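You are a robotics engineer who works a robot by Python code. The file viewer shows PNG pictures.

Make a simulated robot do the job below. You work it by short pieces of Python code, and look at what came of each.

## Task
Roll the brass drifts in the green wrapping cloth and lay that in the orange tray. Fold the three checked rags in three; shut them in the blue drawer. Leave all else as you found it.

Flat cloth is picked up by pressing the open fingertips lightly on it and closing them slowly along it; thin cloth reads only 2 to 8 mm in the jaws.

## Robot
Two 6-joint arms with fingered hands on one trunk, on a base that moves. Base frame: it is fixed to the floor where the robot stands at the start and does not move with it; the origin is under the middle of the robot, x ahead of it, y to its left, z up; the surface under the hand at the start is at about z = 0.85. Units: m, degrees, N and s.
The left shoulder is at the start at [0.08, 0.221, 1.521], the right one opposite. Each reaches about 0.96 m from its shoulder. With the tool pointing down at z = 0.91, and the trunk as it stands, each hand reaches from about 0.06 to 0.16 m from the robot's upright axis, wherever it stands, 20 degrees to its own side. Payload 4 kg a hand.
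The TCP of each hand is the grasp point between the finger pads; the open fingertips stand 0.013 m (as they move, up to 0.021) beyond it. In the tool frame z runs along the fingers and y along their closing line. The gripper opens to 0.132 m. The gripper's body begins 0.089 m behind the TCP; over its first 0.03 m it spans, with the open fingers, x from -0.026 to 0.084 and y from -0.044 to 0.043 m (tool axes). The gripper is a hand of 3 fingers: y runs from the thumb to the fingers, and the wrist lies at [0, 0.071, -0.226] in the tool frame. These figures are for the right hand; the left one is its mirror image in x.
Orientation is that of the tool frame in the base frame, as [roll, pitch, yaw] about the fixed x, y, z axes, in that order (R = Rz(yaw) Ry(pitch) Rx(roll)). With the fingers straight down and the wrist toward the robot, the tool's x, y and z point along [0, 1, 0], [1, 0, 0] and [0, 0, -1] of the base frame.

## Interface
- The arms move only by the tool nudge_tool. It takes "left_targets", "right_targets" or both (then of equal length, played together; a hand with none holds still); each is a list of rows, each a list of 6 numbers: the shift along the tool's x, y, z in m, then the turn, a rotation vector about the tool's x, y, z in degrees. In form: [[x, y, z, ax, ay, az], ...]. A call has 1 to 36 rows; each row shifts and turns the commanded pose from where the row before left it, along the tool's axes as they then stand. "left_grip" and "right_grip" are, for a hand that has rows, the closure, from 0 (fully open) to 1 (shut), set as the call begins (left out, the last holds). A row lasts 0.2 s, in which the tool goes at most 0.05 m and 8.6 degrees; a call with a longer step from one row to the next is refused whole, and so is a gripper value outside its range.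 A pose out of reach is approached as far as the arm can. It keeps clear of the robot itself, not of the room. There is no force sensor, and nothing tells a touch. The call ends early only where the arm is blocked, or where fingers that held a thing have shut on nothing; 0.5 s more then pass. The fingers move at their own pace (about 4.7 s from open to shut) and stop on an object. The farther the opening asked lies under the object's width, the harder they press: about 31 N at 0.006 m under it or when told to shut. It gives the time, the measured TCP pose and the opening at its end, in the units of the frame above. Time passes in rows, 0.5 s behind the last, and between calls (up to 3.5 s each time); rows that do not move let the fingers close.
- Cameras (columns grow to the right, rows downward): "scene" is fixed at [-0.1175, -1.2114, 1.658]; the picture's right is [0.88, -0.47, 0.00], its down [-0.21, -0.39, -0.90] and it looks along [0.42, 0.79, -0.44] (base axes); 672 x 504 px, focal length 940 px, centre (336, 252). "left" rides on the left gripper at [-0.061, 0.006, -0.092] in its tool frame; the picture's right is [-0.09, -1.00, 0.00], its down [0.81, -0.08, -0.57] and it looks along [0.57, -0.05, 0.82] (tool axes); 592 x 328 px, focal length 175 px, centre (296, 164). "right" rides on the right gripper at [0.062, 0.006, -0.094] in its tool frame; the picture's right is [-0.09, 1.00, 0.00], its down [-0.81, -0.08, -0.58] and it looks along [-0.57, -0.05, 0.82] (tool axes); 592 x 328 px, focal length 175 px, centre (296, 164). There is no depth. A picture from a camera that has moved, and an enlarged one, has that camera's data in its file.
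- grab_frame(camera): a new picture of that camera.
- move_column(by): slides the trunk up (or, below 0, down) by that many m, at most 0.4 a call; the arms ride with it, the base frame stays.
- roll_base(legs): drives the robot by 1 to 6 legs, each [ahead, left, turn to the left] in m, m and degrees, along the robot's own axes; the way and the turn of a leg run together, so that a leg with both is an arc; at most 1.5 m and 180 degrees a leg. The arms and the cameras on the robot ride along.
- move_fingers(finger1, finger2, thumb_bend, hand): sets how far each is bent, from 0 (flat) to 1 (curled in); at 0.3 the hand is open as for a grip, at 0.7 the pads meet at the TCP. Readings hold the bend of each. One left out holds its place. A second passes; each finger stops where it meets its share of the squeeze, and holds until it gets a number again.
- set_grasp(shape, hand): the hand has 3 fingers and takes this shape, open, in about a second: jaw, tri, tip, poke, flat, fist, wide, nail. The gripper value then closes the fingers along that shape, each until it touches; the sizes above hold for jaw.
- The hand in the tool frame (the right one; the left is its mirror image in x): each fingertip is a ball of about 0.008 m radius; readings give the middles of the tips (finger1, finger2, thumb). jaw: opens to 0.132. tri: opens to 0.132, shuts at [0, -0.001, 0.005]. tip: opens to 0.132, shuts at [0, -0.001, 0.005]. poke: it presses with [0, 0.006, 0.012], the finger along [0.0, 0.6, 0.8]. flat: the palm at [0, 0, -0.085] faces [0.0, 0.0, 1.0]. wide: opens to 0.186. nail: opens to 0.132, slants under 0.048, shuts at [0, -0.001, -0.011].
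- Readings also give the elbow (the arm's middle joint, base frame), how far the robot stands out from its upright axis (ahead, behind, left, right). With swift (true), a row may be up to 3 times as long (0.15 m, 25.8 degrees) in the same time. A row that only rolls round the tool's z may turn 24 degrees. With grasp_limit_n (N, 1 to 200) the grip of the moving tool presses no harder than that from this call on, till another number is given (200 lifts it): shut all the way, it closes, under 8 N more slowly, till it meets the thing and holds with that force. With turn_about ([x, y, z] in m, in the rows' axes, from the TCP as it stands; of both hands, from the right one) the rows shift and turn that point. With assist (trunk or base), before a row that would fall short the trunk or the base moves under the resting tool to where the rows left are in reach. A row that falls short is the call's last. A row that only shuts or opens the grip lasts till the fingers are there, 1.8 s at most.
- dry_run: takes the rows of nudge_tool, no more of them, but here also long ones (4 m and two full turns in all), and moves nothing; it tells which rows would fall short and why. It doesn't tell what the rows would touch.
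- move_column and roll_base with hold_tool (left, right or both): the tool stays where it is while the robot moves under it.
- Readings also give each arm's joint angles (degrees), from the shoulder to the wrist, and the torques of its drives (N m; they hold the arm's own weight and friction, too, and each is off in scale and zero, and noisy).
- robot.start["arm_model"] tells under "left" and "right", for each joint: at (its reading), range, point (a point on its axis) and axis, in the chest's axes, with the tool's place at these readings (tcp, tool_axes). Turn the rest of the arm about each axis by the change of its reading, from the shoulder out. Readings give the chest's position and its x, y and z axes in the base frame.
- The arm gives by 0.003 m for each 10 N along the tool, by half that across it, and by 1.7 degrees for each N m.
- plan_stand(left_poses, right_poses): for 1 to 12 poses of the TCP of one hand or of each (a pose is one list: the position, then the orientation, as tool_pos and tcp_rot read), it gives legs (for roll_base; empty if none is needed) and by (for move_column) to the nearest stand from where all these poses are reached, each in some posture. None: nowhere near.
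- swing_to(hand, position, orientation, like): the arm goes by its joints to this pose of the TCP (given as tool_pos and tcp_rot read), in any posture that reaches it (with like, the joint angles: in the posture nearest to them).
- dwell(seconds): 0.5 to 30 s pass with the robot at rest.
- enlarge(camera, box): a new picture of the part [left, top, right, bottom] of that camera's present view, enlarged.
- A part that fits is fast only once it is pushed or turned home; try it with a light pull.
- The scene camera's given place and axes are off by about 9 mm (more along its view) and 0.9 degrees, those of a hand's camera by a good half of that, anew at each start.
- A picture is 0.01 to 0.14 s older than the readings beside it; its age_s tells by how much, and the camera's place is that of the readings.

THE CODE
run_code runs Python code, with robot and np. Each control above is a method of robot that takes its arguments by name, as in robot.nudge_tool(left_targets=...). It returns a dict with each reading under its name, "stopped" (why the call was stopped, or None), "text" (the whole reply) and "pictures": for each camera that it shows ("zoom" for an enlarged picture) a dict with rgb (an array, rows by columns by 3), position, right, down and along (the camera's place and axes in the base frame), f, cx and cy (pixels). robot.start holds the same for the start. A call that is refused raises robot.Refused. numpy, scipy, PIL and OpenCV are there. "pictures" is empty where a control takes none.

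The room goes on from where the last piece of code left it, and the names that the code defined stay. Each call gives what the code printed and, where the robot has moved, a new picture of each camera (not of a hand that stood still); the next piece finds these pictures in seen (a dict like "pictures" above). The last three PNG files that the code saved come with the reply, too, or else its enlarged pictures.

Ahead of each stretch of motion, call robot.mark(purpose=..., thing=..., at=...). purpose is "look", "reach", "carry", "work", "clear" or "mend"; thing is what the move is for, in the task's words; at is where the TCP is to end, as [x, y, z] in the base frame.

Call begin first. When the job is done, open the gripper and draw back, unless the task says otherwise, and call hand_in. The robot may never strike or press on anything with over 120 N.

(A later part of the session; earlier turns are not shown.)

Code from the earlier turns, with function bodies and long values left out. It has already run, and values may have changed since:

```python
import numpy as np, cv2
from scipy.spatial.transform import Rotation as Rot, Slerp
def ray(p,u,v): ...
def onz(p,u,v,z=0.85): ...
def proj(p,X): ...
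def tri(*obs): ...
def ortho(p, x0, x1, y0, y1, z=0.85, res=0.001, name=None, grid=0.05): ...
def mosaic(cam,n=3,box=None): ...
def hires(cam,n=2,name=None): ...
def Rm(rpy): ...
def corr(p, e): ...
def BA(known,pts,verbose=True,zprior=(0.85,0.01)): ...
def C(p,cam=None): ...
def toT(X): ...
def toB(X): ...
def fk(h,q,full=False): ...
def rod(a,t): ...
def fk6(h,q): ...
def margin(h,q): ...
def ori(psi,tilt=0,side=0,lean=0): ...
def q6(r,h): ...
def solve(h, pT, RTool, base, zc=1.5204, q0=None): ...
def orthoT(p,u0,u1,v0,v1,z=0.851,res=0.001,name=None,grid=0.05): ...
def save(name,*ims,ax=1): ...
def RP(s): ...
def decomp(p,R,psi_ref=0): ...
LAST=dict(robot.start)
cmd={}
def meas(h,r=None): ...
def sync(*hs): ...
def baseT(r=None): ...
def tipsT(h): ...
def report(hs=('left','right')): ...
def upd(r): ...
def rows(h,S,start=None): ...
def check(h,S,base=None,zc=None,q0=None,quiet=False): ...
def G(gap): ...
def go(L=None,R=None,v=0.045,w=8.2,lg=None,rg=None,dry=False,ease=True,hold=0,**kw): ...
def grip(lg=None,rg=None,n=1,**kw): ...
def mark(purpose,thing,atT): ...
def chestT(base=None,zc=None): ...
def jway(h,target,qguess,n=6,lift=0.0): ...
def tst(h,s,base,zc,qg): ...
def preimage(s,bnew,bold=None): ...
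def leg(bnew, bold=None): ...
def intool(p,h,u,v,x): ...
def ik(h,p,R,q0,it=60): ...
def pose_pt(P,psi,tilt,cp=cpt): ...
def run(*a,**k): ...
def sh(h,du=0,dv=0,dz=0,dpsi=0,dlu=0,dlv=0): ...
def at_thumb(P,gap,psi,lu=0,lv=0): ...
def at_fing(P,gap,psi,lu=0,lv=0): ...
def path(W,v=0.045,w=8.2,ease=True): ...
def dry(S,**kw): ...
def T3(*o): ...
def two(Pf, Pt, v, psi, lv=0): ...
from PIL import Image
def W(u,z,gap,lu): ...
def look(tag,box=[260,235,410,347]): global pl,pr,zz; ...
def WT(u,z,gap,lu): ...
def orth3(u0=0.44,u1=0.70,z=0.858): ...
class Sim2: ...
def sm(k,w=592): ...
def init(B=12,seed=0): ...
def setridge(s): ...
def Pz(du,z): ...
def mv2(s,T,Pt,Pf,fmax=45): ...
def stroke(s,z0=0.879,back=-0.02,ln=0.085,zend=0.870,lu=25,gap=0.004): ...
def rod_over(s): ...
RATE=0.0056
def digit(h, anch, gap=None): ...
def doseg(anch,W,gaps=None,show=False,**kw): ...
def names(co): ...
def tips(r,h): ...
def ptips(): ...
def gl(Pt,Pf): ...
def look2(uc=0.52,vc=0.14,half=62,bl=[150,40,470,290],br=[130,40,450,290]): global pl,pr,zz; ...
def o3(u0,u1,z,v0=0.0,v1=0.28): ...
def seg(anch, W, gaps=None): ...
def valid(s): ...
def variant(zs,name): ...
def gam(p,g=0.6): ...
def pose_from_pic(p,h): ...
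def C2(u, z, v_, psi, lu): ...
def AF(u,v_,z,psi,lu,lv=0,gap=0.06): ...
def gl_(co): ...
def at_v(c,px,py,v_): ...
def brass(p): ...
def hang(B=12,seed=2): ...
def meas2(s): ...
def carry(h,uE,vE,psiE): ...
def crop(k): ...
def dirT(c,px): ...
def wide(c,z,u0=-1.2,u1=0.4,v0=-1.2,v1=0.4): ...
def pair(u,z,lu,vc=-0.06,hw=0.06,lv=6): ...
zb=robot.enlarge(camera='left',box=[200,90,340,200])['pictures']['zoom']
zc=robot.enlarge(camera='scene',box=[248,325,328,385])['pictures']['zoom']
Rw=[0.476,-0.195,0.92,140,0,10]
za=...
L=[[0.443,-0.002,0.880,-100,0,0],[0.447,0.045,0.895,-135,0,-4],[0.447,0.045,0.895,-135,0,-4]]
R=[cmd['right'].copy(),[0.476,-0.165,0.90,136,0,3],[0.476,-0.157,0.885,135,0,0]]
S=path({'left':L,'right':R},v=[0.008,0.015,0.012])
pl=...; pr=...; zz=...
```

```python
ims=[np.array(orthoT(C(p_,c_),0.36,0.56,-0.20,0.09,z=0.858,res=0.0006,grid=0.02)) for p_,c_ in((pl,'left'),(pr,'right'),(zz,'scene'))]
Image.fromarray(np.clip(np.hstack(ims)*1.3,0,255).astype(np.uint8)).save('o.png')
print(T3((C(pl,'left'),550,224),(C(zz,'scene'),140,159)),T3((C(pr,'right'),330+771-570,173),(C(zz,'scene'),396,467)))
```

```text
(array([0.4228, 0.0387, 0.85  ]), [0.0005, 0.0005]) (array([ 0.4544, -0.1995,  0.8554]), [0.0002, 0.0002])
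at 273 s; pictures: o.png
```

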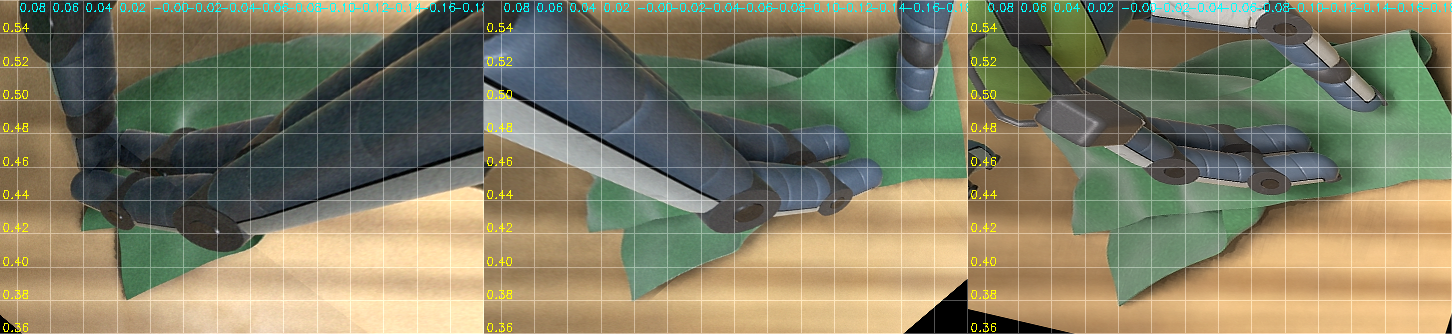

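```python
def pinch(P,gap=0.029,n=6,limit=25,anchor=1,press=0.0):
    # close on the cloth; the anchored side (1 fingers, 0 thumb, .5 none) stays put
    S={}
    for h in P:
        a=np.radians(cmd[h][3]); d=np.array([np.cos(a),np.sin(a),0,0,0,0])*(gap/2-0.0025)*(2*anchor-1)
        S[h]=np.array([cmd[h]+d*min(1,k/(gap/RATE))+np.array([0,0,-press*min(1,k/2),0,0,0]) for k in range(1,n+1)])
    return run(S,grasp_limit_n=limit,**{('lg' if h=='left' else 'rg'):1.0 for h in P})
L=[[0.449,0.022,0.893,-135,4,-5],[0.450,0.012,0.880,-135,5,-5],[0.450,0.012,0.8625,-135,5,-5]]
R=[[0.478,-0.164,0.886,135,3,3],[0.480,-0.167,0.880,135,5,5],[0.480,-0.167,0.862,135,5,5]]
S=path({'left':L,'right':R},v=[0.006,0.007,0.007])
if dry(S):
    mark('mend','green wrapping cloth (take its two corners)',[0.465,-0.08,0.862])
    run(S,lg=G(0.029),rg=G(0.029)); ptips(); pinch(['left','right']); report()
    go(L=[sh('left',dz=0.03,dv=0.005)],R=[sh('right',dz=0.03,dv=-0.005)],v=0.01); report()
    zz=robot.enlarge(camera='scene',box=[245,290,405,420])['pictures']['zoom']; Image.fromarray(zz['rgb']).save('v.png')
```

```text
left n 11 margins [37, 37, 37, 37, 37, 38, 38, 39, 40, 41, 41] qend [-44.  -4.  80. -42. -74. -78.] max dq [1. 1. 1. 1. 1. 2.] elbow/wrist max u,v [0.15 0.22 0.4  0.01]
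right n 11 margins [47, 48, 49, 51, 52, 54, 53, 53, 54, 54, 54] qend [-17. -12.  88. -39. -57. -99.] max dq [1. 1. 1. 0. 2. 1.] elbow/wrist max u,v [ 0.12 -0.23  0.43 -0.11]
every row is in reach
left fingers [ 0.4332 -0.0053  0.8613] thumb [0.4663 0.027  0.862 ]
right fingers [ 0.4623 -0.15    0.8604] thumb [ 0.4953 -0.1826  0.8613]
t 277.5 stopped: None base [ 0.0555 -0.0039  0.6   ] chest z 1.5808
left meas [   0.4405    0.0026    0.8669 -135.0939    5.0121   -4.8876] err mm [-1.  -0.9  4.4] gap 0.0 tipz [0.8609 0.8615 0.8608] q [-46.4, -2.6, 0.0, 79.6, -41.8, -75.4, -76.2] tq [0.74, 4.03, 0.31, 3.73, 0.19, 0.17, -0.05]
right meas [  0.4693  -0.158    0.8668 135.0122   4.808    5.0915] err mm [-2.3  0.5  4.8] gap 0.0 tipz [0.8592 0.8607 0.8609] q [-18.9, -12.2, 0.0, 88.9, -39.1, -58.2, -97.5] tq [1.24, 3.45, -0.65, 3.72, -0.21, 0.1, 0.06]
t 278.9 stopped: None base [ 0.0557 -0.004   0.6   ] chest z 1.5805
left meas [   0.441     0.0083    0.893  -135.2       4.862    -4.896 ] err mm [-0.5 -0.2  0.5] gap 0.0 tipz [0.8866 0.8899 0.8895] q [-45.8, -4.7, 0.0, 86.5, -41.1, -78.6, -79.9] tq [1.2, 6.83, 0.18, 7.92, -0.36, -0.01, -0.09]
right meas [  0.4705  -0.1642   0.8929 135.0186   4.8077   5.2331] err mm [-1.  -0.7  0.9] gap 0.0 tipz [0.8861 0.8889 0.8878] q [-17.7, -13.8, 0.0, 95.0, -37.2, -60.9, -101.7] tq [1.77, 5.2, -0.18, 7.61, -0.4, 0.21, -0.01]
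at 279 s; pictures: scene, right, left, v.png
```

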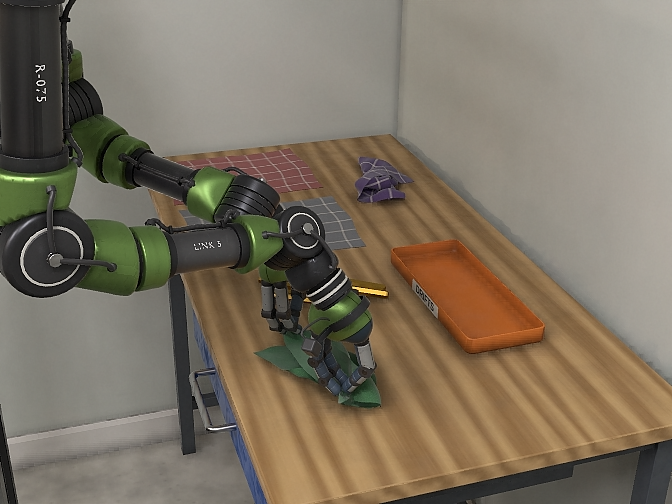

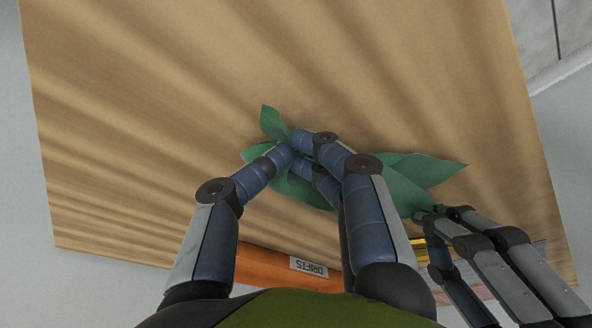

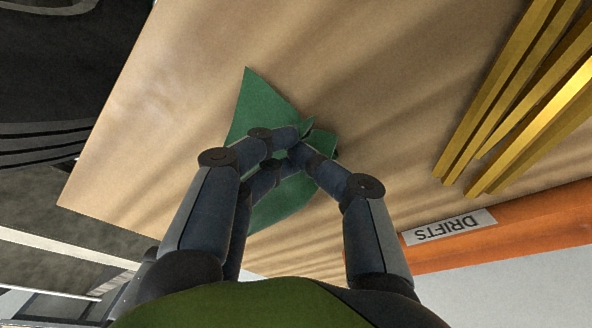

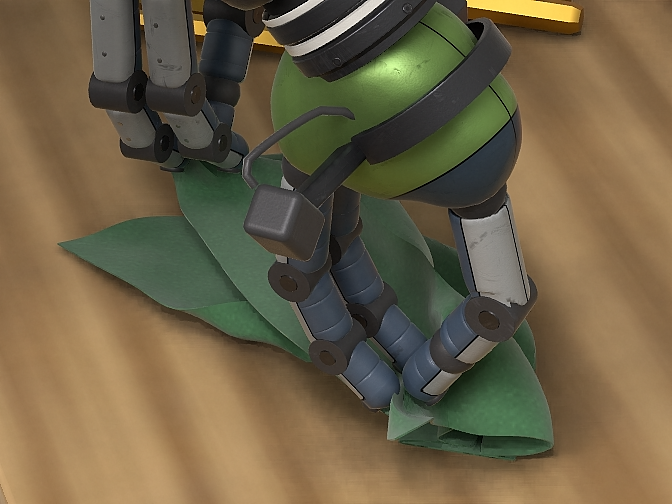

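```python
def pr2(u,z,lu,vl=0.02,vr=-0.158,psi=135,lv=5): return [u,vl,z,-psi,lu,-lv],[u,vr,z,psi,lu,lv]
ws=[pr2(0.475,0.97,8,0.015,-0.162),pr2(0.54,1.09,16),pr2(0.63,1.16,25)]
S=path({'left':[w[0] for w in ws],'right':[w[1] for w in ws]},v=0.035)
if dry(S):
    mark('mend','green wrapping cloth (lay it out flat)',[0.40,-0.07,0.865])
    run(S); report(); zz=robot.enlarge(camera='scene',box=[280,120,560,380])['pictures']['zoom']; Image.fromarray(zz['rgb']).save('v.png')
```

```text
left n 11 margins [35, 33, 30, 29, 27, 26, 26, 26, 27, 29, 31] qend [ -34.   10.  109.  -48.  -84. -105.] max dq [2. 3. 5. 1. 2. 4.] elbow/wrist max u,v [ 0.22  0.22  0.49 -0.01]
right n 11 margins [49, 42, 37, 32, 29, 27, 25, 25, 25, 27, 28] qend [ -15.    2.  119.  -37.  -75. -117.] max dq [1. 3. 6. 1. 3. 2.] elbow/wrist max u,v [ 0.19 -0.21  0.49 -0.13]
every row is in reach
t 282.0 stopped: None base [ 0.0555 -0.0039  0.6   ] chest z 1.5805
left meas [   0.629     0.0188    1.1616 -135.013    25.072    -4.6791] err mm [-1.  -1.2  1.6] gap 0.0 tipz [1.1514 1.1613 1.159 ] q [-33.9, 10.5, 0.0, 108.0, -48.4, -84.4, -104.0] tq [1.28, 12.39, 0.15, 7.66, -0.54, 0.64, 0.04]
right meas [  0.6278  -0.1586   1.1612 135.1477  24.9816   5.2269] err mm [-2.2 -0.6  1.2] gap 0.0 tipz [1.1503 1.1593 1.158 ] q [-14.6, 1.7, 0.0, 119.0, -36.4, -75.2, -117.5] tq [0.28, 13.33, -0.1, 7.65, -0.63, 0.46, 0.07]
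at 282 s; pictures: scene, right, left, v.png
```

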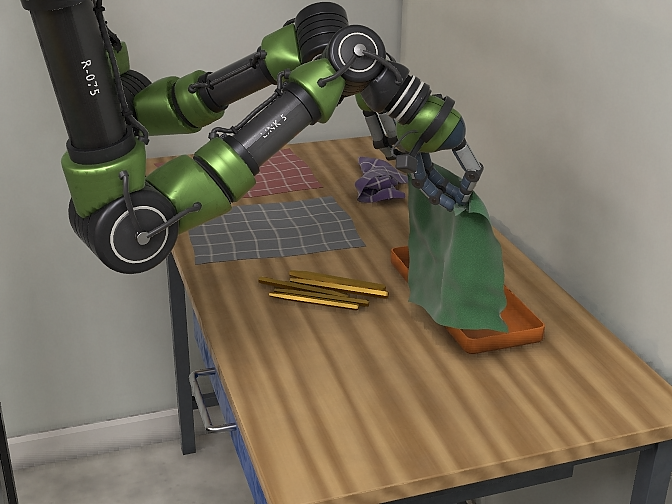

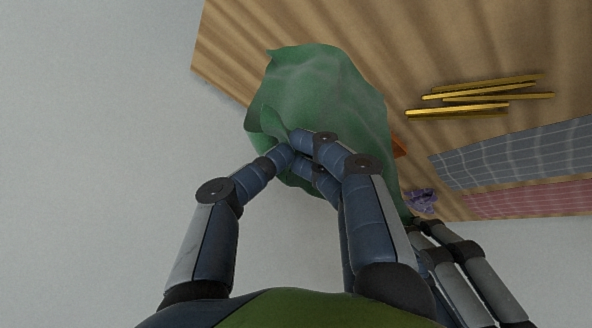

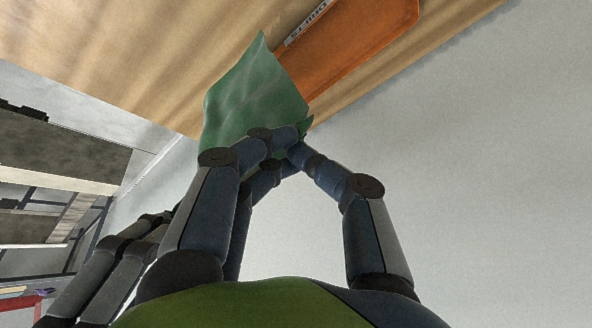

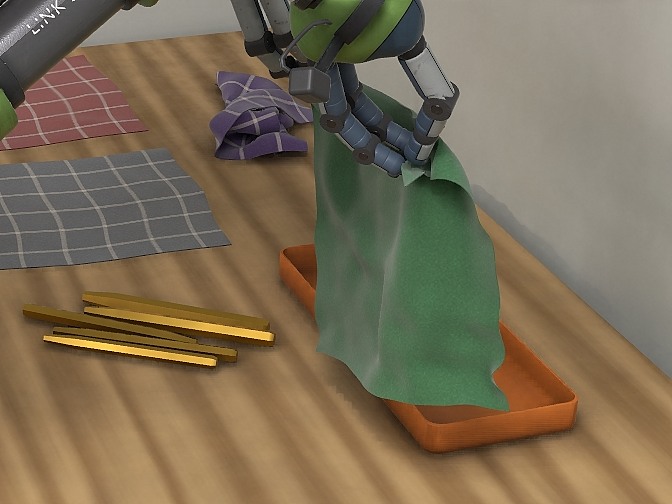

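```python
ws=[pr2(0.635,1.135,24),pr2(0.56,1.06,18),pr2(0.47,0.97,11),pr2(0.395,0.895,5),pr2(0.381,0.868,3,lv=3)]
S=path({'left':[w[0] for w in ws],'right':[w[1] for w in ws]},v=[0.02,0.03,0.03,0.028,0.014])
if dry(S):
    run(S); report(); zz=robot.enlarge(camera='scene',box=[230,280,470,460])['pictures']['zoom']; Image.fromarray(zz['rgb']).save('v.png')
```

```text
left n 17 margins [31, 33, 33, 33, 32, 32, 32, 32, 32, 32, 32, 32, 32, 33, 33, 33, 33] qend [-53. -10.  88. -40. -82. -74.] max dq [2. 3. 3. 1. 2. 3.] elbow/wrist max u,v [ 0.22  0.25  0.5  -0.01]
right n 17 margins [30, 32, 33, 32, 32, 32, 32, 33, 34, 36, 37, 39, 41, 42, 42, 42, 43] qend [-29. -23.  98. -42. -65. -89.] max dq [1. 3. 3. 1. 2. 2.] elbow/wrist max u,v [ 0.19 -0.21  0.5  -0.12]
every row is in reach
t 288.5 stopped: None base [ 0.0555 -0.0039  0.6   ] chest z 1.5806
left meas [   0.3805    0.0186    0.8695 -134.9962    3.182    -3.0405] err mm [-0.5 -1.4  1.5] gap 0.0 tipz [0.8636 0.8666 0.866 ] q [-52.5, -9.2, 0.0, 87.0, -40.7, -81.9, -73.7] tq [0.95, 4.3, 0.23, 6.12, -0.35, -0.16, -0.11]
right meas [  0.3791  -0.158    0.8695 134.8075   2.9101   3.172 ] err mm [-1.9  0.   1.5] gap 0.0 tipz [0.8633 0.8649 0.8644] q [-28.6, -22.9, 0.0, 97.9, -41.4, -65.1, -89.5] tq [0.81, 1.03, -0.65, 6.19, -0.52, -0.01, -0.01]
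at 288 s; pictures: scene, right, left, v.png
```

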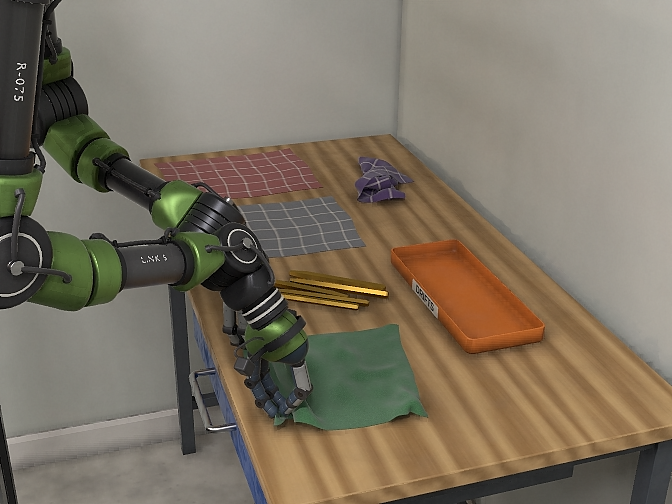

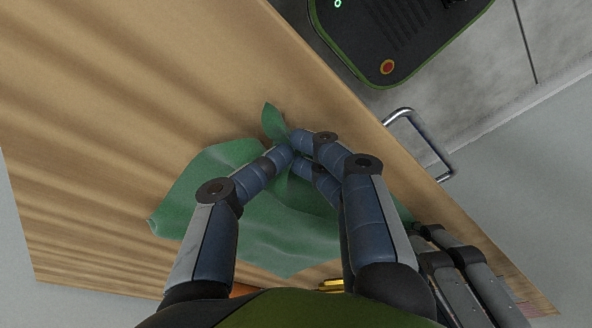

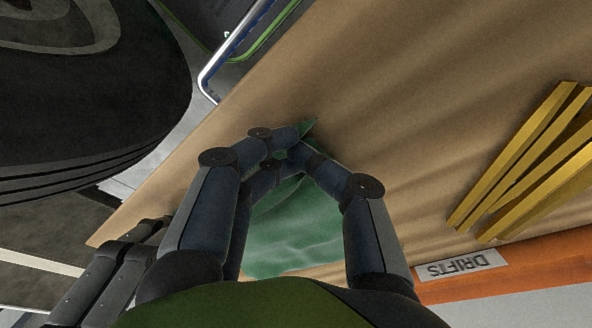

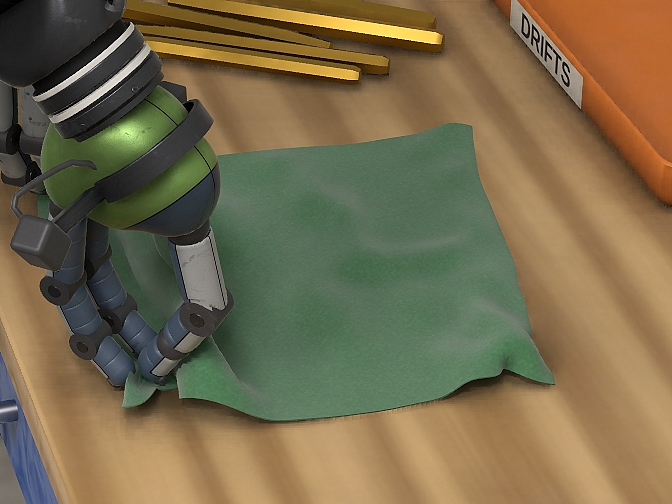

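```python
def orthos(u0,u1,v0,v1,z=0.853,res=0.0006,cams=('left','right'),name='o.png',gain=1.3,ax=1,fresh=True,grid=0.02):
    global pl,pr
    if fresh:
        if 'left' in cams: pl=hires('left',2)
        if 'right' in cams: pr=hires('right',2)
    src={'left':lambda:pl,'right':lambda:pr,'scene':lambda:zz}
    ims=[np.array(orthoT(C(src[c](),c),u0,u1,v0,v1,z=z,res=res,grid=grid)) for c in cams]
    Image.fromarray(np.clip(np.concatenate(ims,ax)*gain,0,255).astype(np.uint8)).save(name)
orthos(0.30,0.68,-0.24,0.10,res=0.0007,cams=('left','right','scene'))
```

```text
at 288 s; pictures: o.png
```

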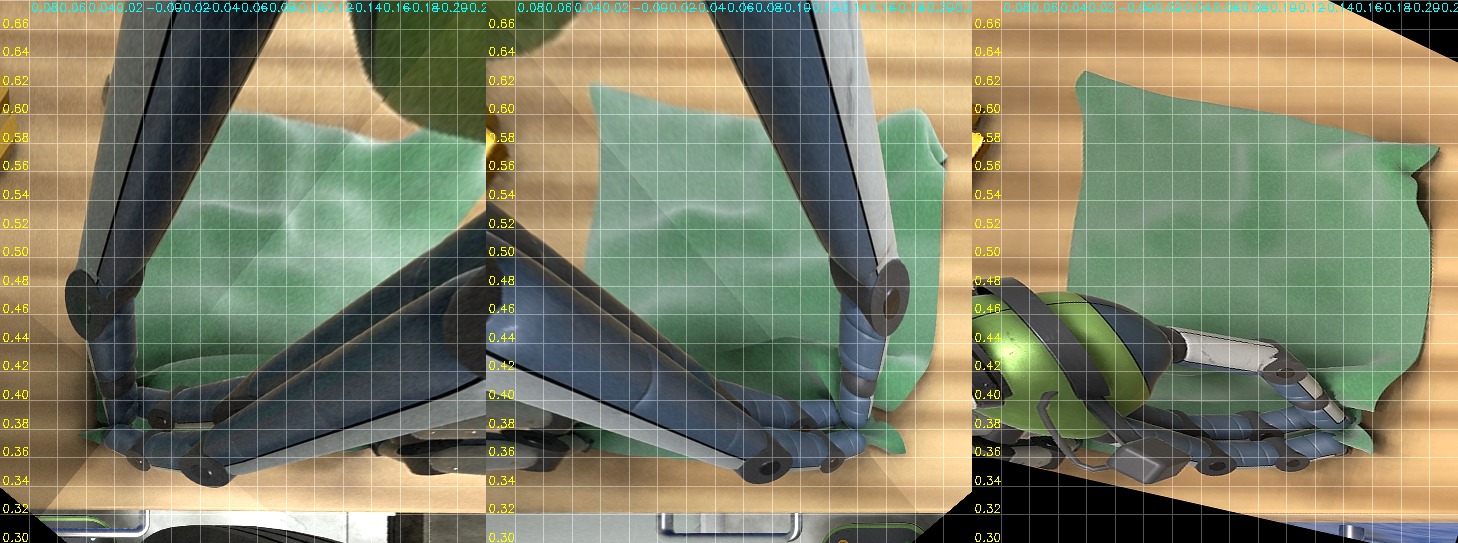

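```python
go(L=[[0.352,0.030,0.867,-135,2,-2],[0.347,0.032,0.8645,-135,2,-2]],R=[[0.354,-0.150,0.867,135,2,2],[0.350,-0.148,0.8645,135,2,2]],v=0.012)
S={'left':np.array([cmd['left']+np.array([0.004,0.014,0,0,0,0])*min(1,k/6)+np.array([0,0,max(0,k-6)*0.012,0,0,0]) for k in range(1,11)]),
   'right':np.array([cmd['right']+np.array([0.004,-0.014,0,0,0,0])*min(1,k/6)+np.array([0,0,max(0,k-6)*0.012,0,0,0]) for k in range(1,11)])}
run(S,lg=G(0.036),rg=G(0.036)); report(); zz=robot.enlarge(camera='scene',box=[215,280,455,460])['pictures']['zoom']; Image.fromarray(zz['rgb']).save('v.png')
orthos(0.28,0.66,-0.24,0.10,res=0.0007,cams=('left','right','scene'))
```

```text
t 293.5 stopped: None base [ 0.0555 -0.0039  0.6   ] chest z 1.5805
left meas [   0.3498    0.0453    0.9142 -135.0024    1.9092   -2.0506] err mm [-1.2 -0.7  1.7] gap 0.0356 tipz [0.9075 0.9103 0.9105] q [-53.9, -16.1, 0.0, 100.7, -39.8, -89.1, -78.2] tq [0.65, 3.1, 0.09, 7.71, -0.38, -0.01, -0.01]
right meas [  0.3526  -0.1615   0.9139 134.9      1.8417   1.8353] err mm [-1.4  0.5  1.4] gap 0.0355 tipz [0.9083 0.9094 0.9099] q [-32.2, -27.8, 0.0, 108.7, -40.5, -73.1, -91.8] tq [1.32, 1.09, 0.46, 7.26, -0.46, 0.09, 0.01]
at 294 s; pictures: scene, right, left, v.png, o.png
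```

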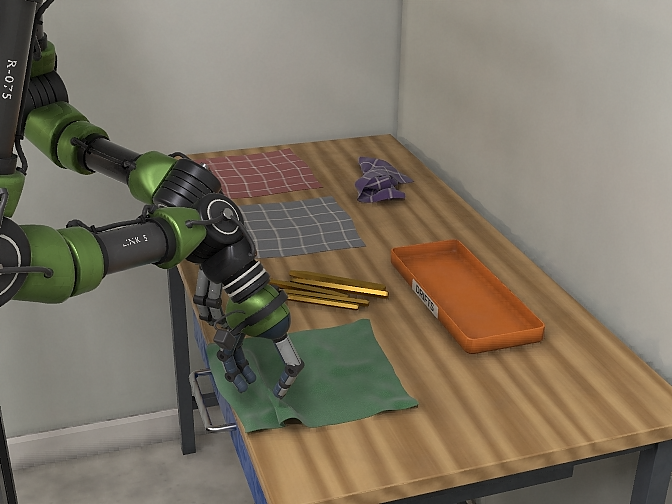

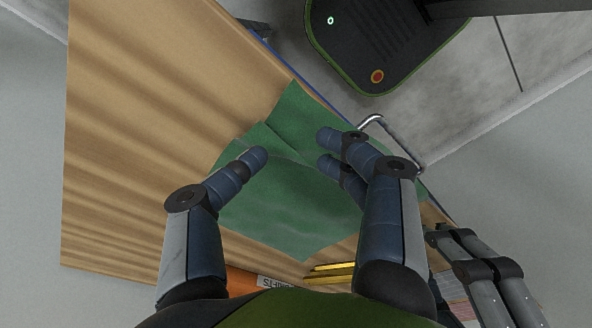

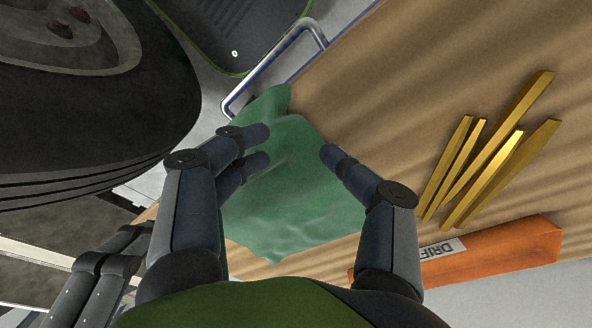

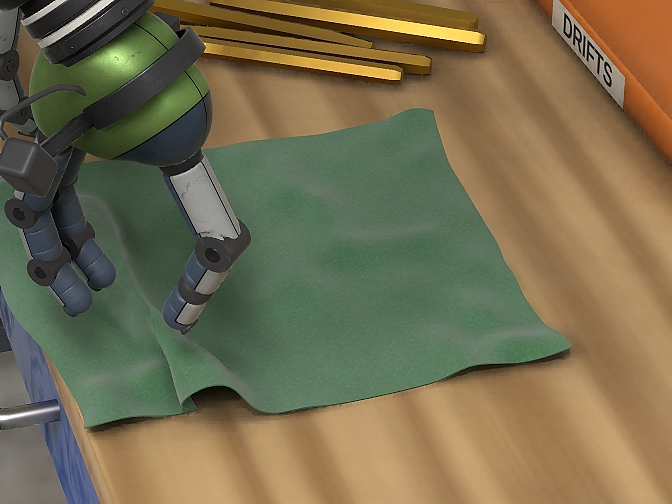

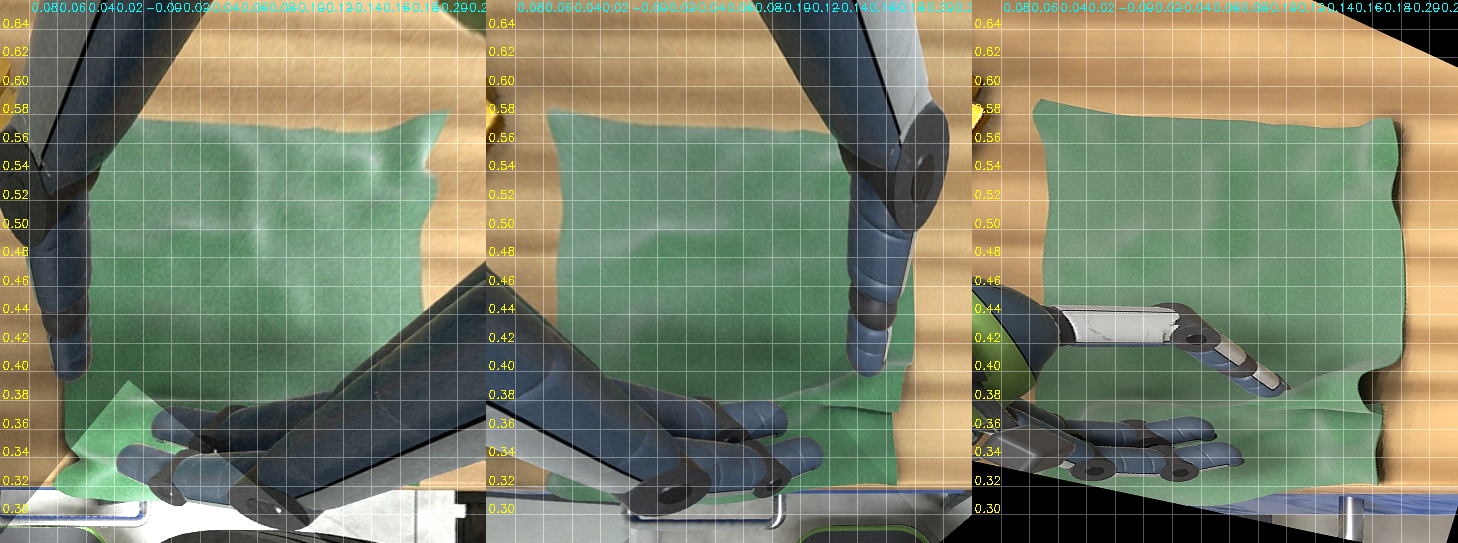

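```python
import time
report()
```

```text
t 293.5 stopped: None base [ 0.0555 -0.0039  0.6   ] chest z 1.5805
left meas [   0.3498    0.0453    0.9142 -135.0024    1.9092   -2.0506] err mm [-1.2 -0.7  1.7] gap 0.0356 tipz [0.9075 0.9103 0.9105] q [-53.9, -16.1, 0.0, 100.7, -39.8, -89.1, -78.2] tq [0.65, 3.1, 0.09, 7.71, -0.38, -0.01, -0.01]
right meas [  0.3526  -0.1615   0.9139 134.9      1.8417   1.8353] err mm [-1.4  0.5  1.4] gap 0.0355 tipz [0.9083 0.9094 0.9099] q [-32.2, -27.8, 0.0, 108.7, -40.5, -73.1, -91.8] tq [1.32, 1.09, 0.46, 7.26, -0.46, 0.09, 0.01]
at 294 s; pictures: none, as the robot has not moved
```

```python
pl=hires('left',2,'l.png'); pr=hires('right',2,'r.png')
s=robot.grab_frame(camera='scene')['pictures']['scene']
Image.fromarray(s['rgb']).save('s.png')
```

```text
at 294 s; pictures: l.png, r.png, s.png
```

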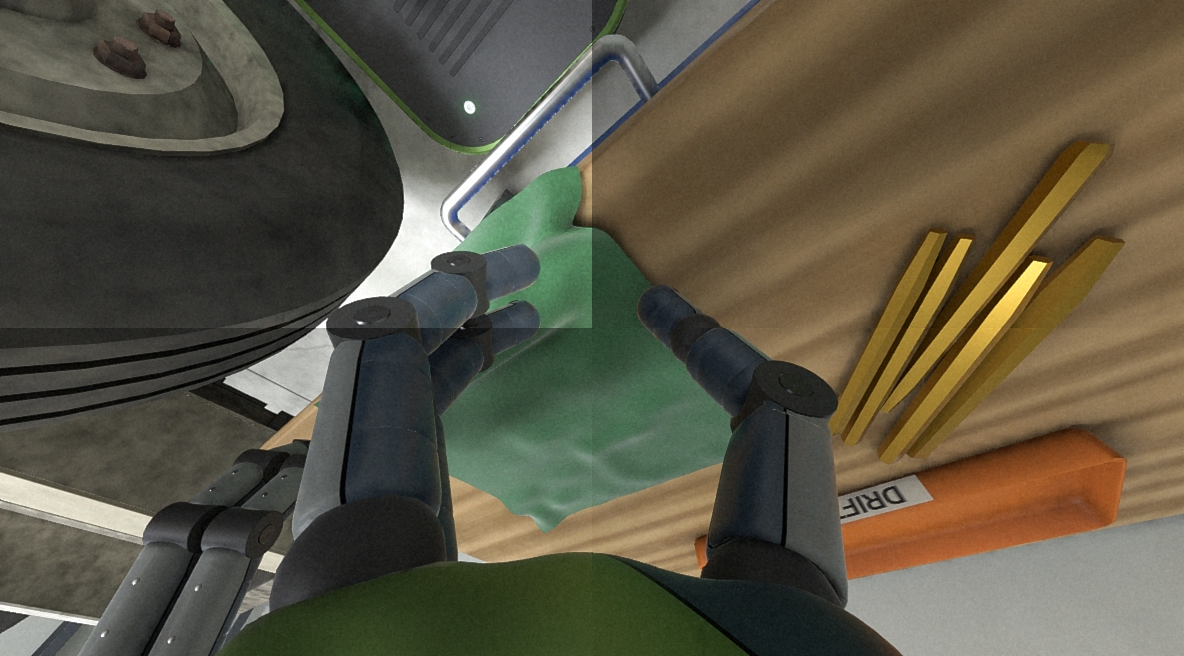

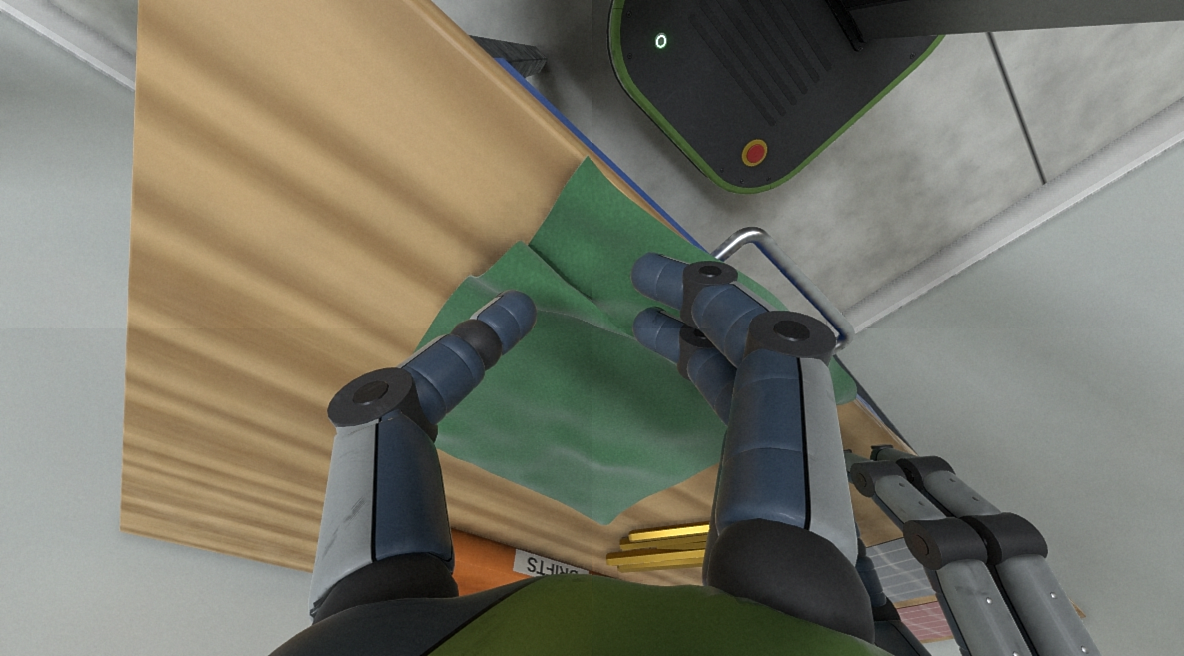

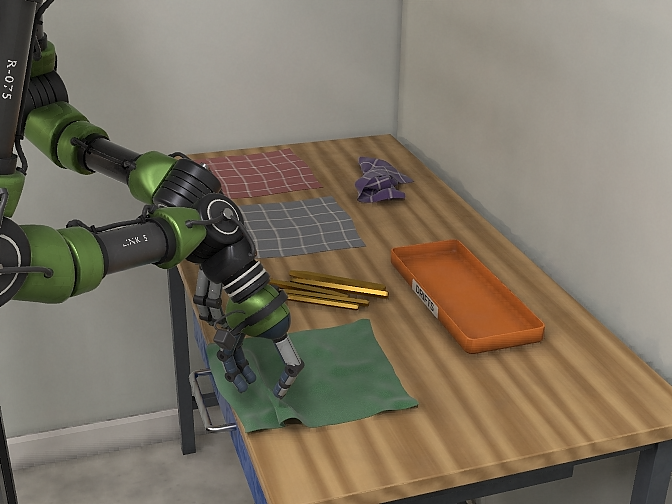

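```python
zz=robot.enlarge(camera='scene',box=[265,240,415,352])['pictures']['zoom']
Image.fromarray(zz['rgb']).save('s.png')
orthos(0.40,0.70,0.04,0.30,z=0.856,res=0.0004,cams=('left','scene'),fresh=False)
orthos(0.26,0.64,-0.24,0.10,z=0.853,res=0.0006,cams=('left','right'),fresh=False,name='o2.png')
```

```text
at 294 s; pictures: s.png, o.png, o2.png
```

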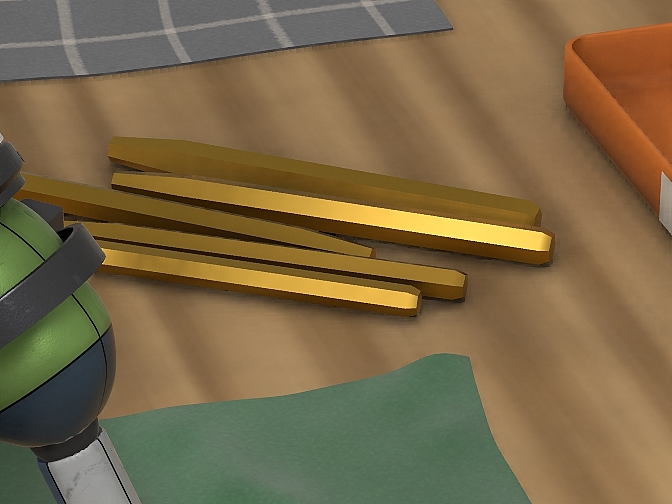

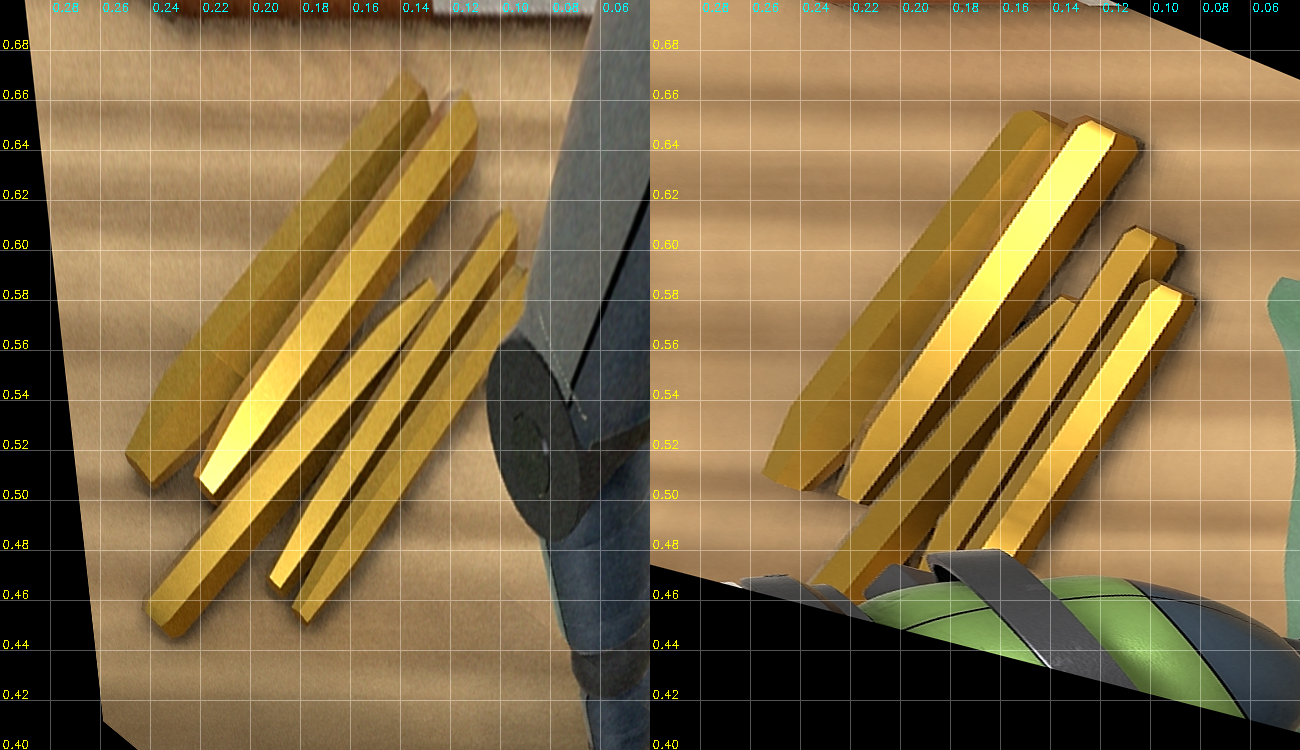

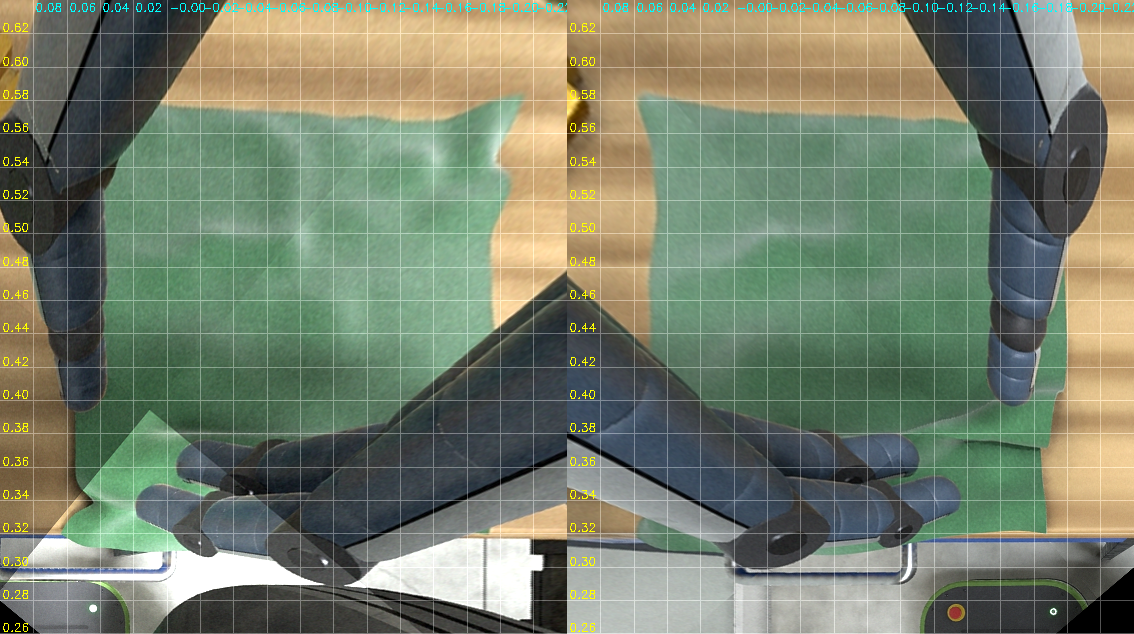

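```python
a=robot.enlarge(camera='scene',box=[195,330,345,442])['pictures']['zoom'];Image.fromarray(a['rgb']).save('s.png')
b=robot.enlarge(camera='right',box=[200,60,380,200])['pictures']['zoom'];Image.fromarray(b['rgb']).save('r2.png')
c=robot.enlarge(camera='left',box=[200,60,380,200])['pictures']['zoom'];Image.fromarray(c['rgb']).save('l2.png')
# finger joints in the tool frame (right hand)
def tool_pt(p,px,py,h,xplane):
    o,d=ray(p,px,py); R=Rot.from_euler('xyz',LAST[h+'_tcp_rot'],degrees=True).as_matrix(); t=np.array(LAST[h+'_tool_pos'])
    o=R.T@(o-t); d=R.T@d; return (o+d*(xplane-o[0])/d[0]).round(4)
print([k for k in LAST if k.startswith('right')])
P=C(pr,'right')
for n,(x,y),xp in [('f dip',(710,271),0.021),('f pip',(790,330),0.023),('t dip',(473,328),0.009),('t pip',(368,390),0.011),('f tip',(655,275),0.012),('t tip',(515,312),0.0)]:
    print(n,tool_pt(P,x,y,'right',xp))
print(LAST['right_fingertips'] if 'right_fingertips' in LAST else '')
```

```text
['right_tool_pos', 'right_tcp_rot', 'right_finger_gap', 'right_shape', 'right_bend', 'right_fingertips', 'right_joint angles', 'right_joint torques', 'right_elbow', "right joints allow a turn about the tool's z of"]
f dip [ 0.021   0.0403 -0.0126]
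f pip [ 0.023   0.0478 -0.0466]
t dip [ 0.009  -0.0338 -0.0171]
t pip [ 0.011  -0.052  -0.0451]
f tip [0.012  0.0267 0.0049]
t tip [ 0.     -0.0264  0.0056]
[[0.0118, 0.0266, 0.0051], [-0.0123, 0.0257, 0.0051], [0.001, -0.0275, 0.004]]
at 294 s; pictures: s.png, r2.png, l2.png
```

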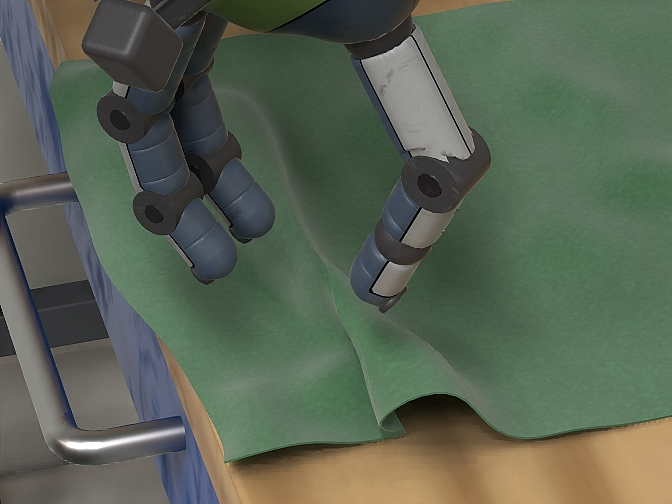

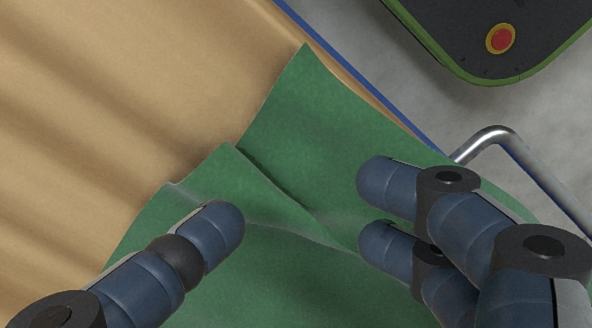

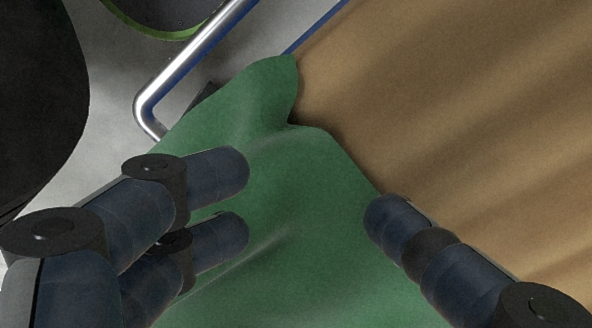

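```python
Lw=[[0.380,0.020,0.905,-172,0,-3],[0.384,0.016,0.872,-180,0,-3],[0.384,0.016,0.8635,-180,0,-3]]
Rw=[[0.391,-0.143,0.905,172,0,3],[0.395,-0.140,0.872,180,0,3],[0.395,-0.140,0.8635,180,0,3]]
S=path({'left':Lw,'right':Rw},[0.045,0.025,0.008],8.2)
if dry(S):
    mark('mend','green wrapping cloth',Lw[-1])
    run(S,lg=G(0.066),rg=G(0.073))
    report(); ptips()
    orthos(0.26,0.64,-0.24,0.10,z=0.853,res=0.0006)
```

```text
left n 9 margins [28, 33, 39, 44, 46, 48, 50, 50, 51] qend [ -47.  -15.   92.  -35.  -51. -116.] max dq [1. 1. 4. 2. 6. 7.] elbow/wrist max u,v [0.09 0.28 0.32 0.03]
right n 9 margins [38, 38, 39, 39, 40, 32, 26, 25, 26] qend [ -20.  -24.   98.  -19.  -37. -146.] max dq [ 2.  1.  5.  5.  5. 10.] elbow/wrist max u,v [ 0.03 -0.27  0.33 -0.12]
every row is in reach
t 295.8 stopped: None base [ 0.0556 -0.004   0.6   ] chest z 1.5807
left meas [   0.3834    0.0158    0.8655 -179.9       0.0049   -2.8   ] err mm [-0.6 -0.2  2. ] gap 0.0662 tipz [0.8603 0.8607 0.8619] q [-47.3, -14.7, 0.0, 91.1, -35.0, -50.7, -115.6] tq [1.12, 3.82, 0.3, 6.35, -0.06, 0.54, 0.01]
right meas [  0.394   -0.1397   0.8656 180.2     -0.0108   3.1   ] err mm [-1.   0.3  2.1] gap 0.0732 tipz [0.8598 0.8611 0.8614] q [-19.7, -23.9, 0.0, 97.8, -17.6, -36.2, -148.3] tq [-0.25, 1.49, -0.83, 4.5, 0.08, 0.1, 0.24]
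left fingers [0.3421 0.0153 0.8605] thumb [0.4252 0.0157 0.8619]
right fingers [ 0.3495 -0.1401  0.8605] thumb [ 0.4394 -0.1393  0.8614]
at 296 s; pictures: scene, right, left, o.png
```

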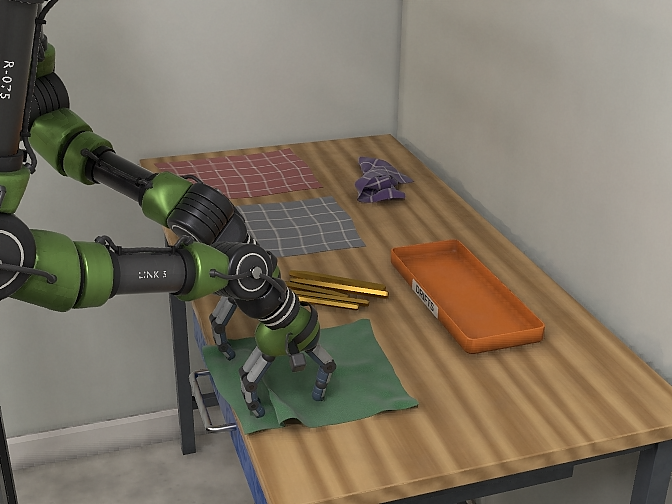

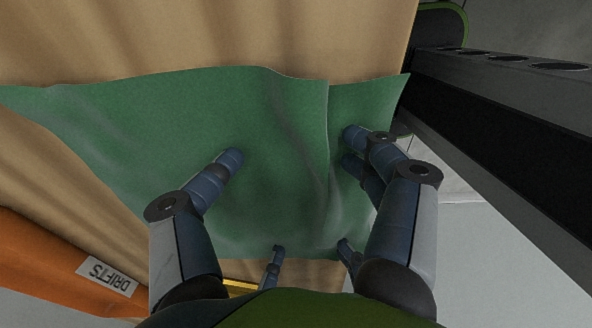

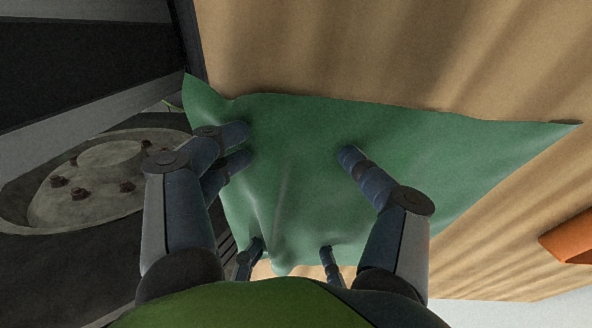

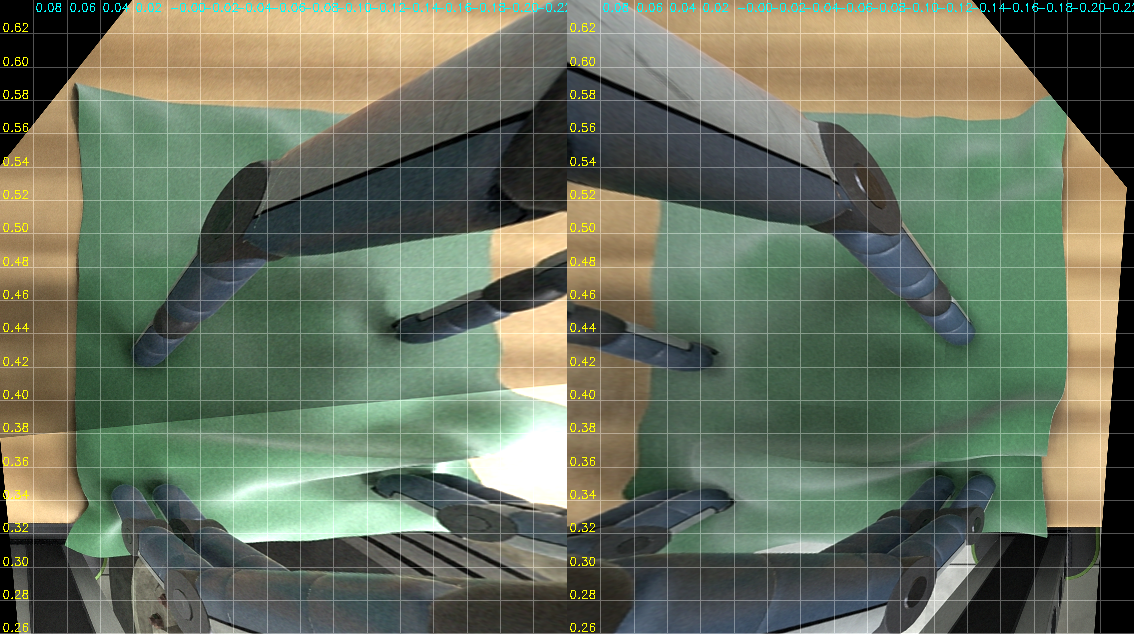

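```python
S={'left':np.array([sh('left',du=-0.003*min(1,k/4)) for k in range(1,9)]),'right':np.array([sh('right',du=-0.002*k/8) for k in range(1,9)])}
run(S,lg=G(0.090),rg=G(0.117))
report(); ptips()
orthos(0.26,0.64,-0.24,0.10,z=0.853,res=0.0006)
a=robot.enlarge(camera='scene',box=[195,310,365,437])['pictures']['zoom'];Image.fromarray(a['rgb']).save('s.png')
```

```text
t 298.0 stopped: None base [ 0.0555 -0.0039  0.6   ] chest z 1.5805
left meas [   0.38      0.0162    0.8649 -179.8025   -0.0899   -2.9003] err mm [-1.   0.2  1.4] gap 0.0905 tipz [0.8592 0.8611 0.8617] q [-47.8, -15.1, 0.0, 91.3, -35.2, -50.9, -114.9] tq [0.93, 3.46, 0.27, 7.32, -0.27, 0.3, -0.06]
right meas [  0.3921  -0.1401   0.8649 180.1     -0.0056   3.2   ] err mm [-0.9 -0.1  1.4] gap 0.118 tipz [0.8594 0.8597 0.8613] q [-19.8, -24.2, 0.0, 97.8, -17.9, -36.0, -147.9] tq [0.05, 0.64, -0.24, 7.98, -0.18, 0.38, 0.09]
left fingers [0.3277 0.0154 0.8602] thumb [0.4348 0.0158 0.8617]
right fingers [ 0.3258 -0.1402  0.8595] thumb [ 0.46   -0.1401  0.8613]
at 298 s; pictures: scene, right, left, o.png, s.png
```

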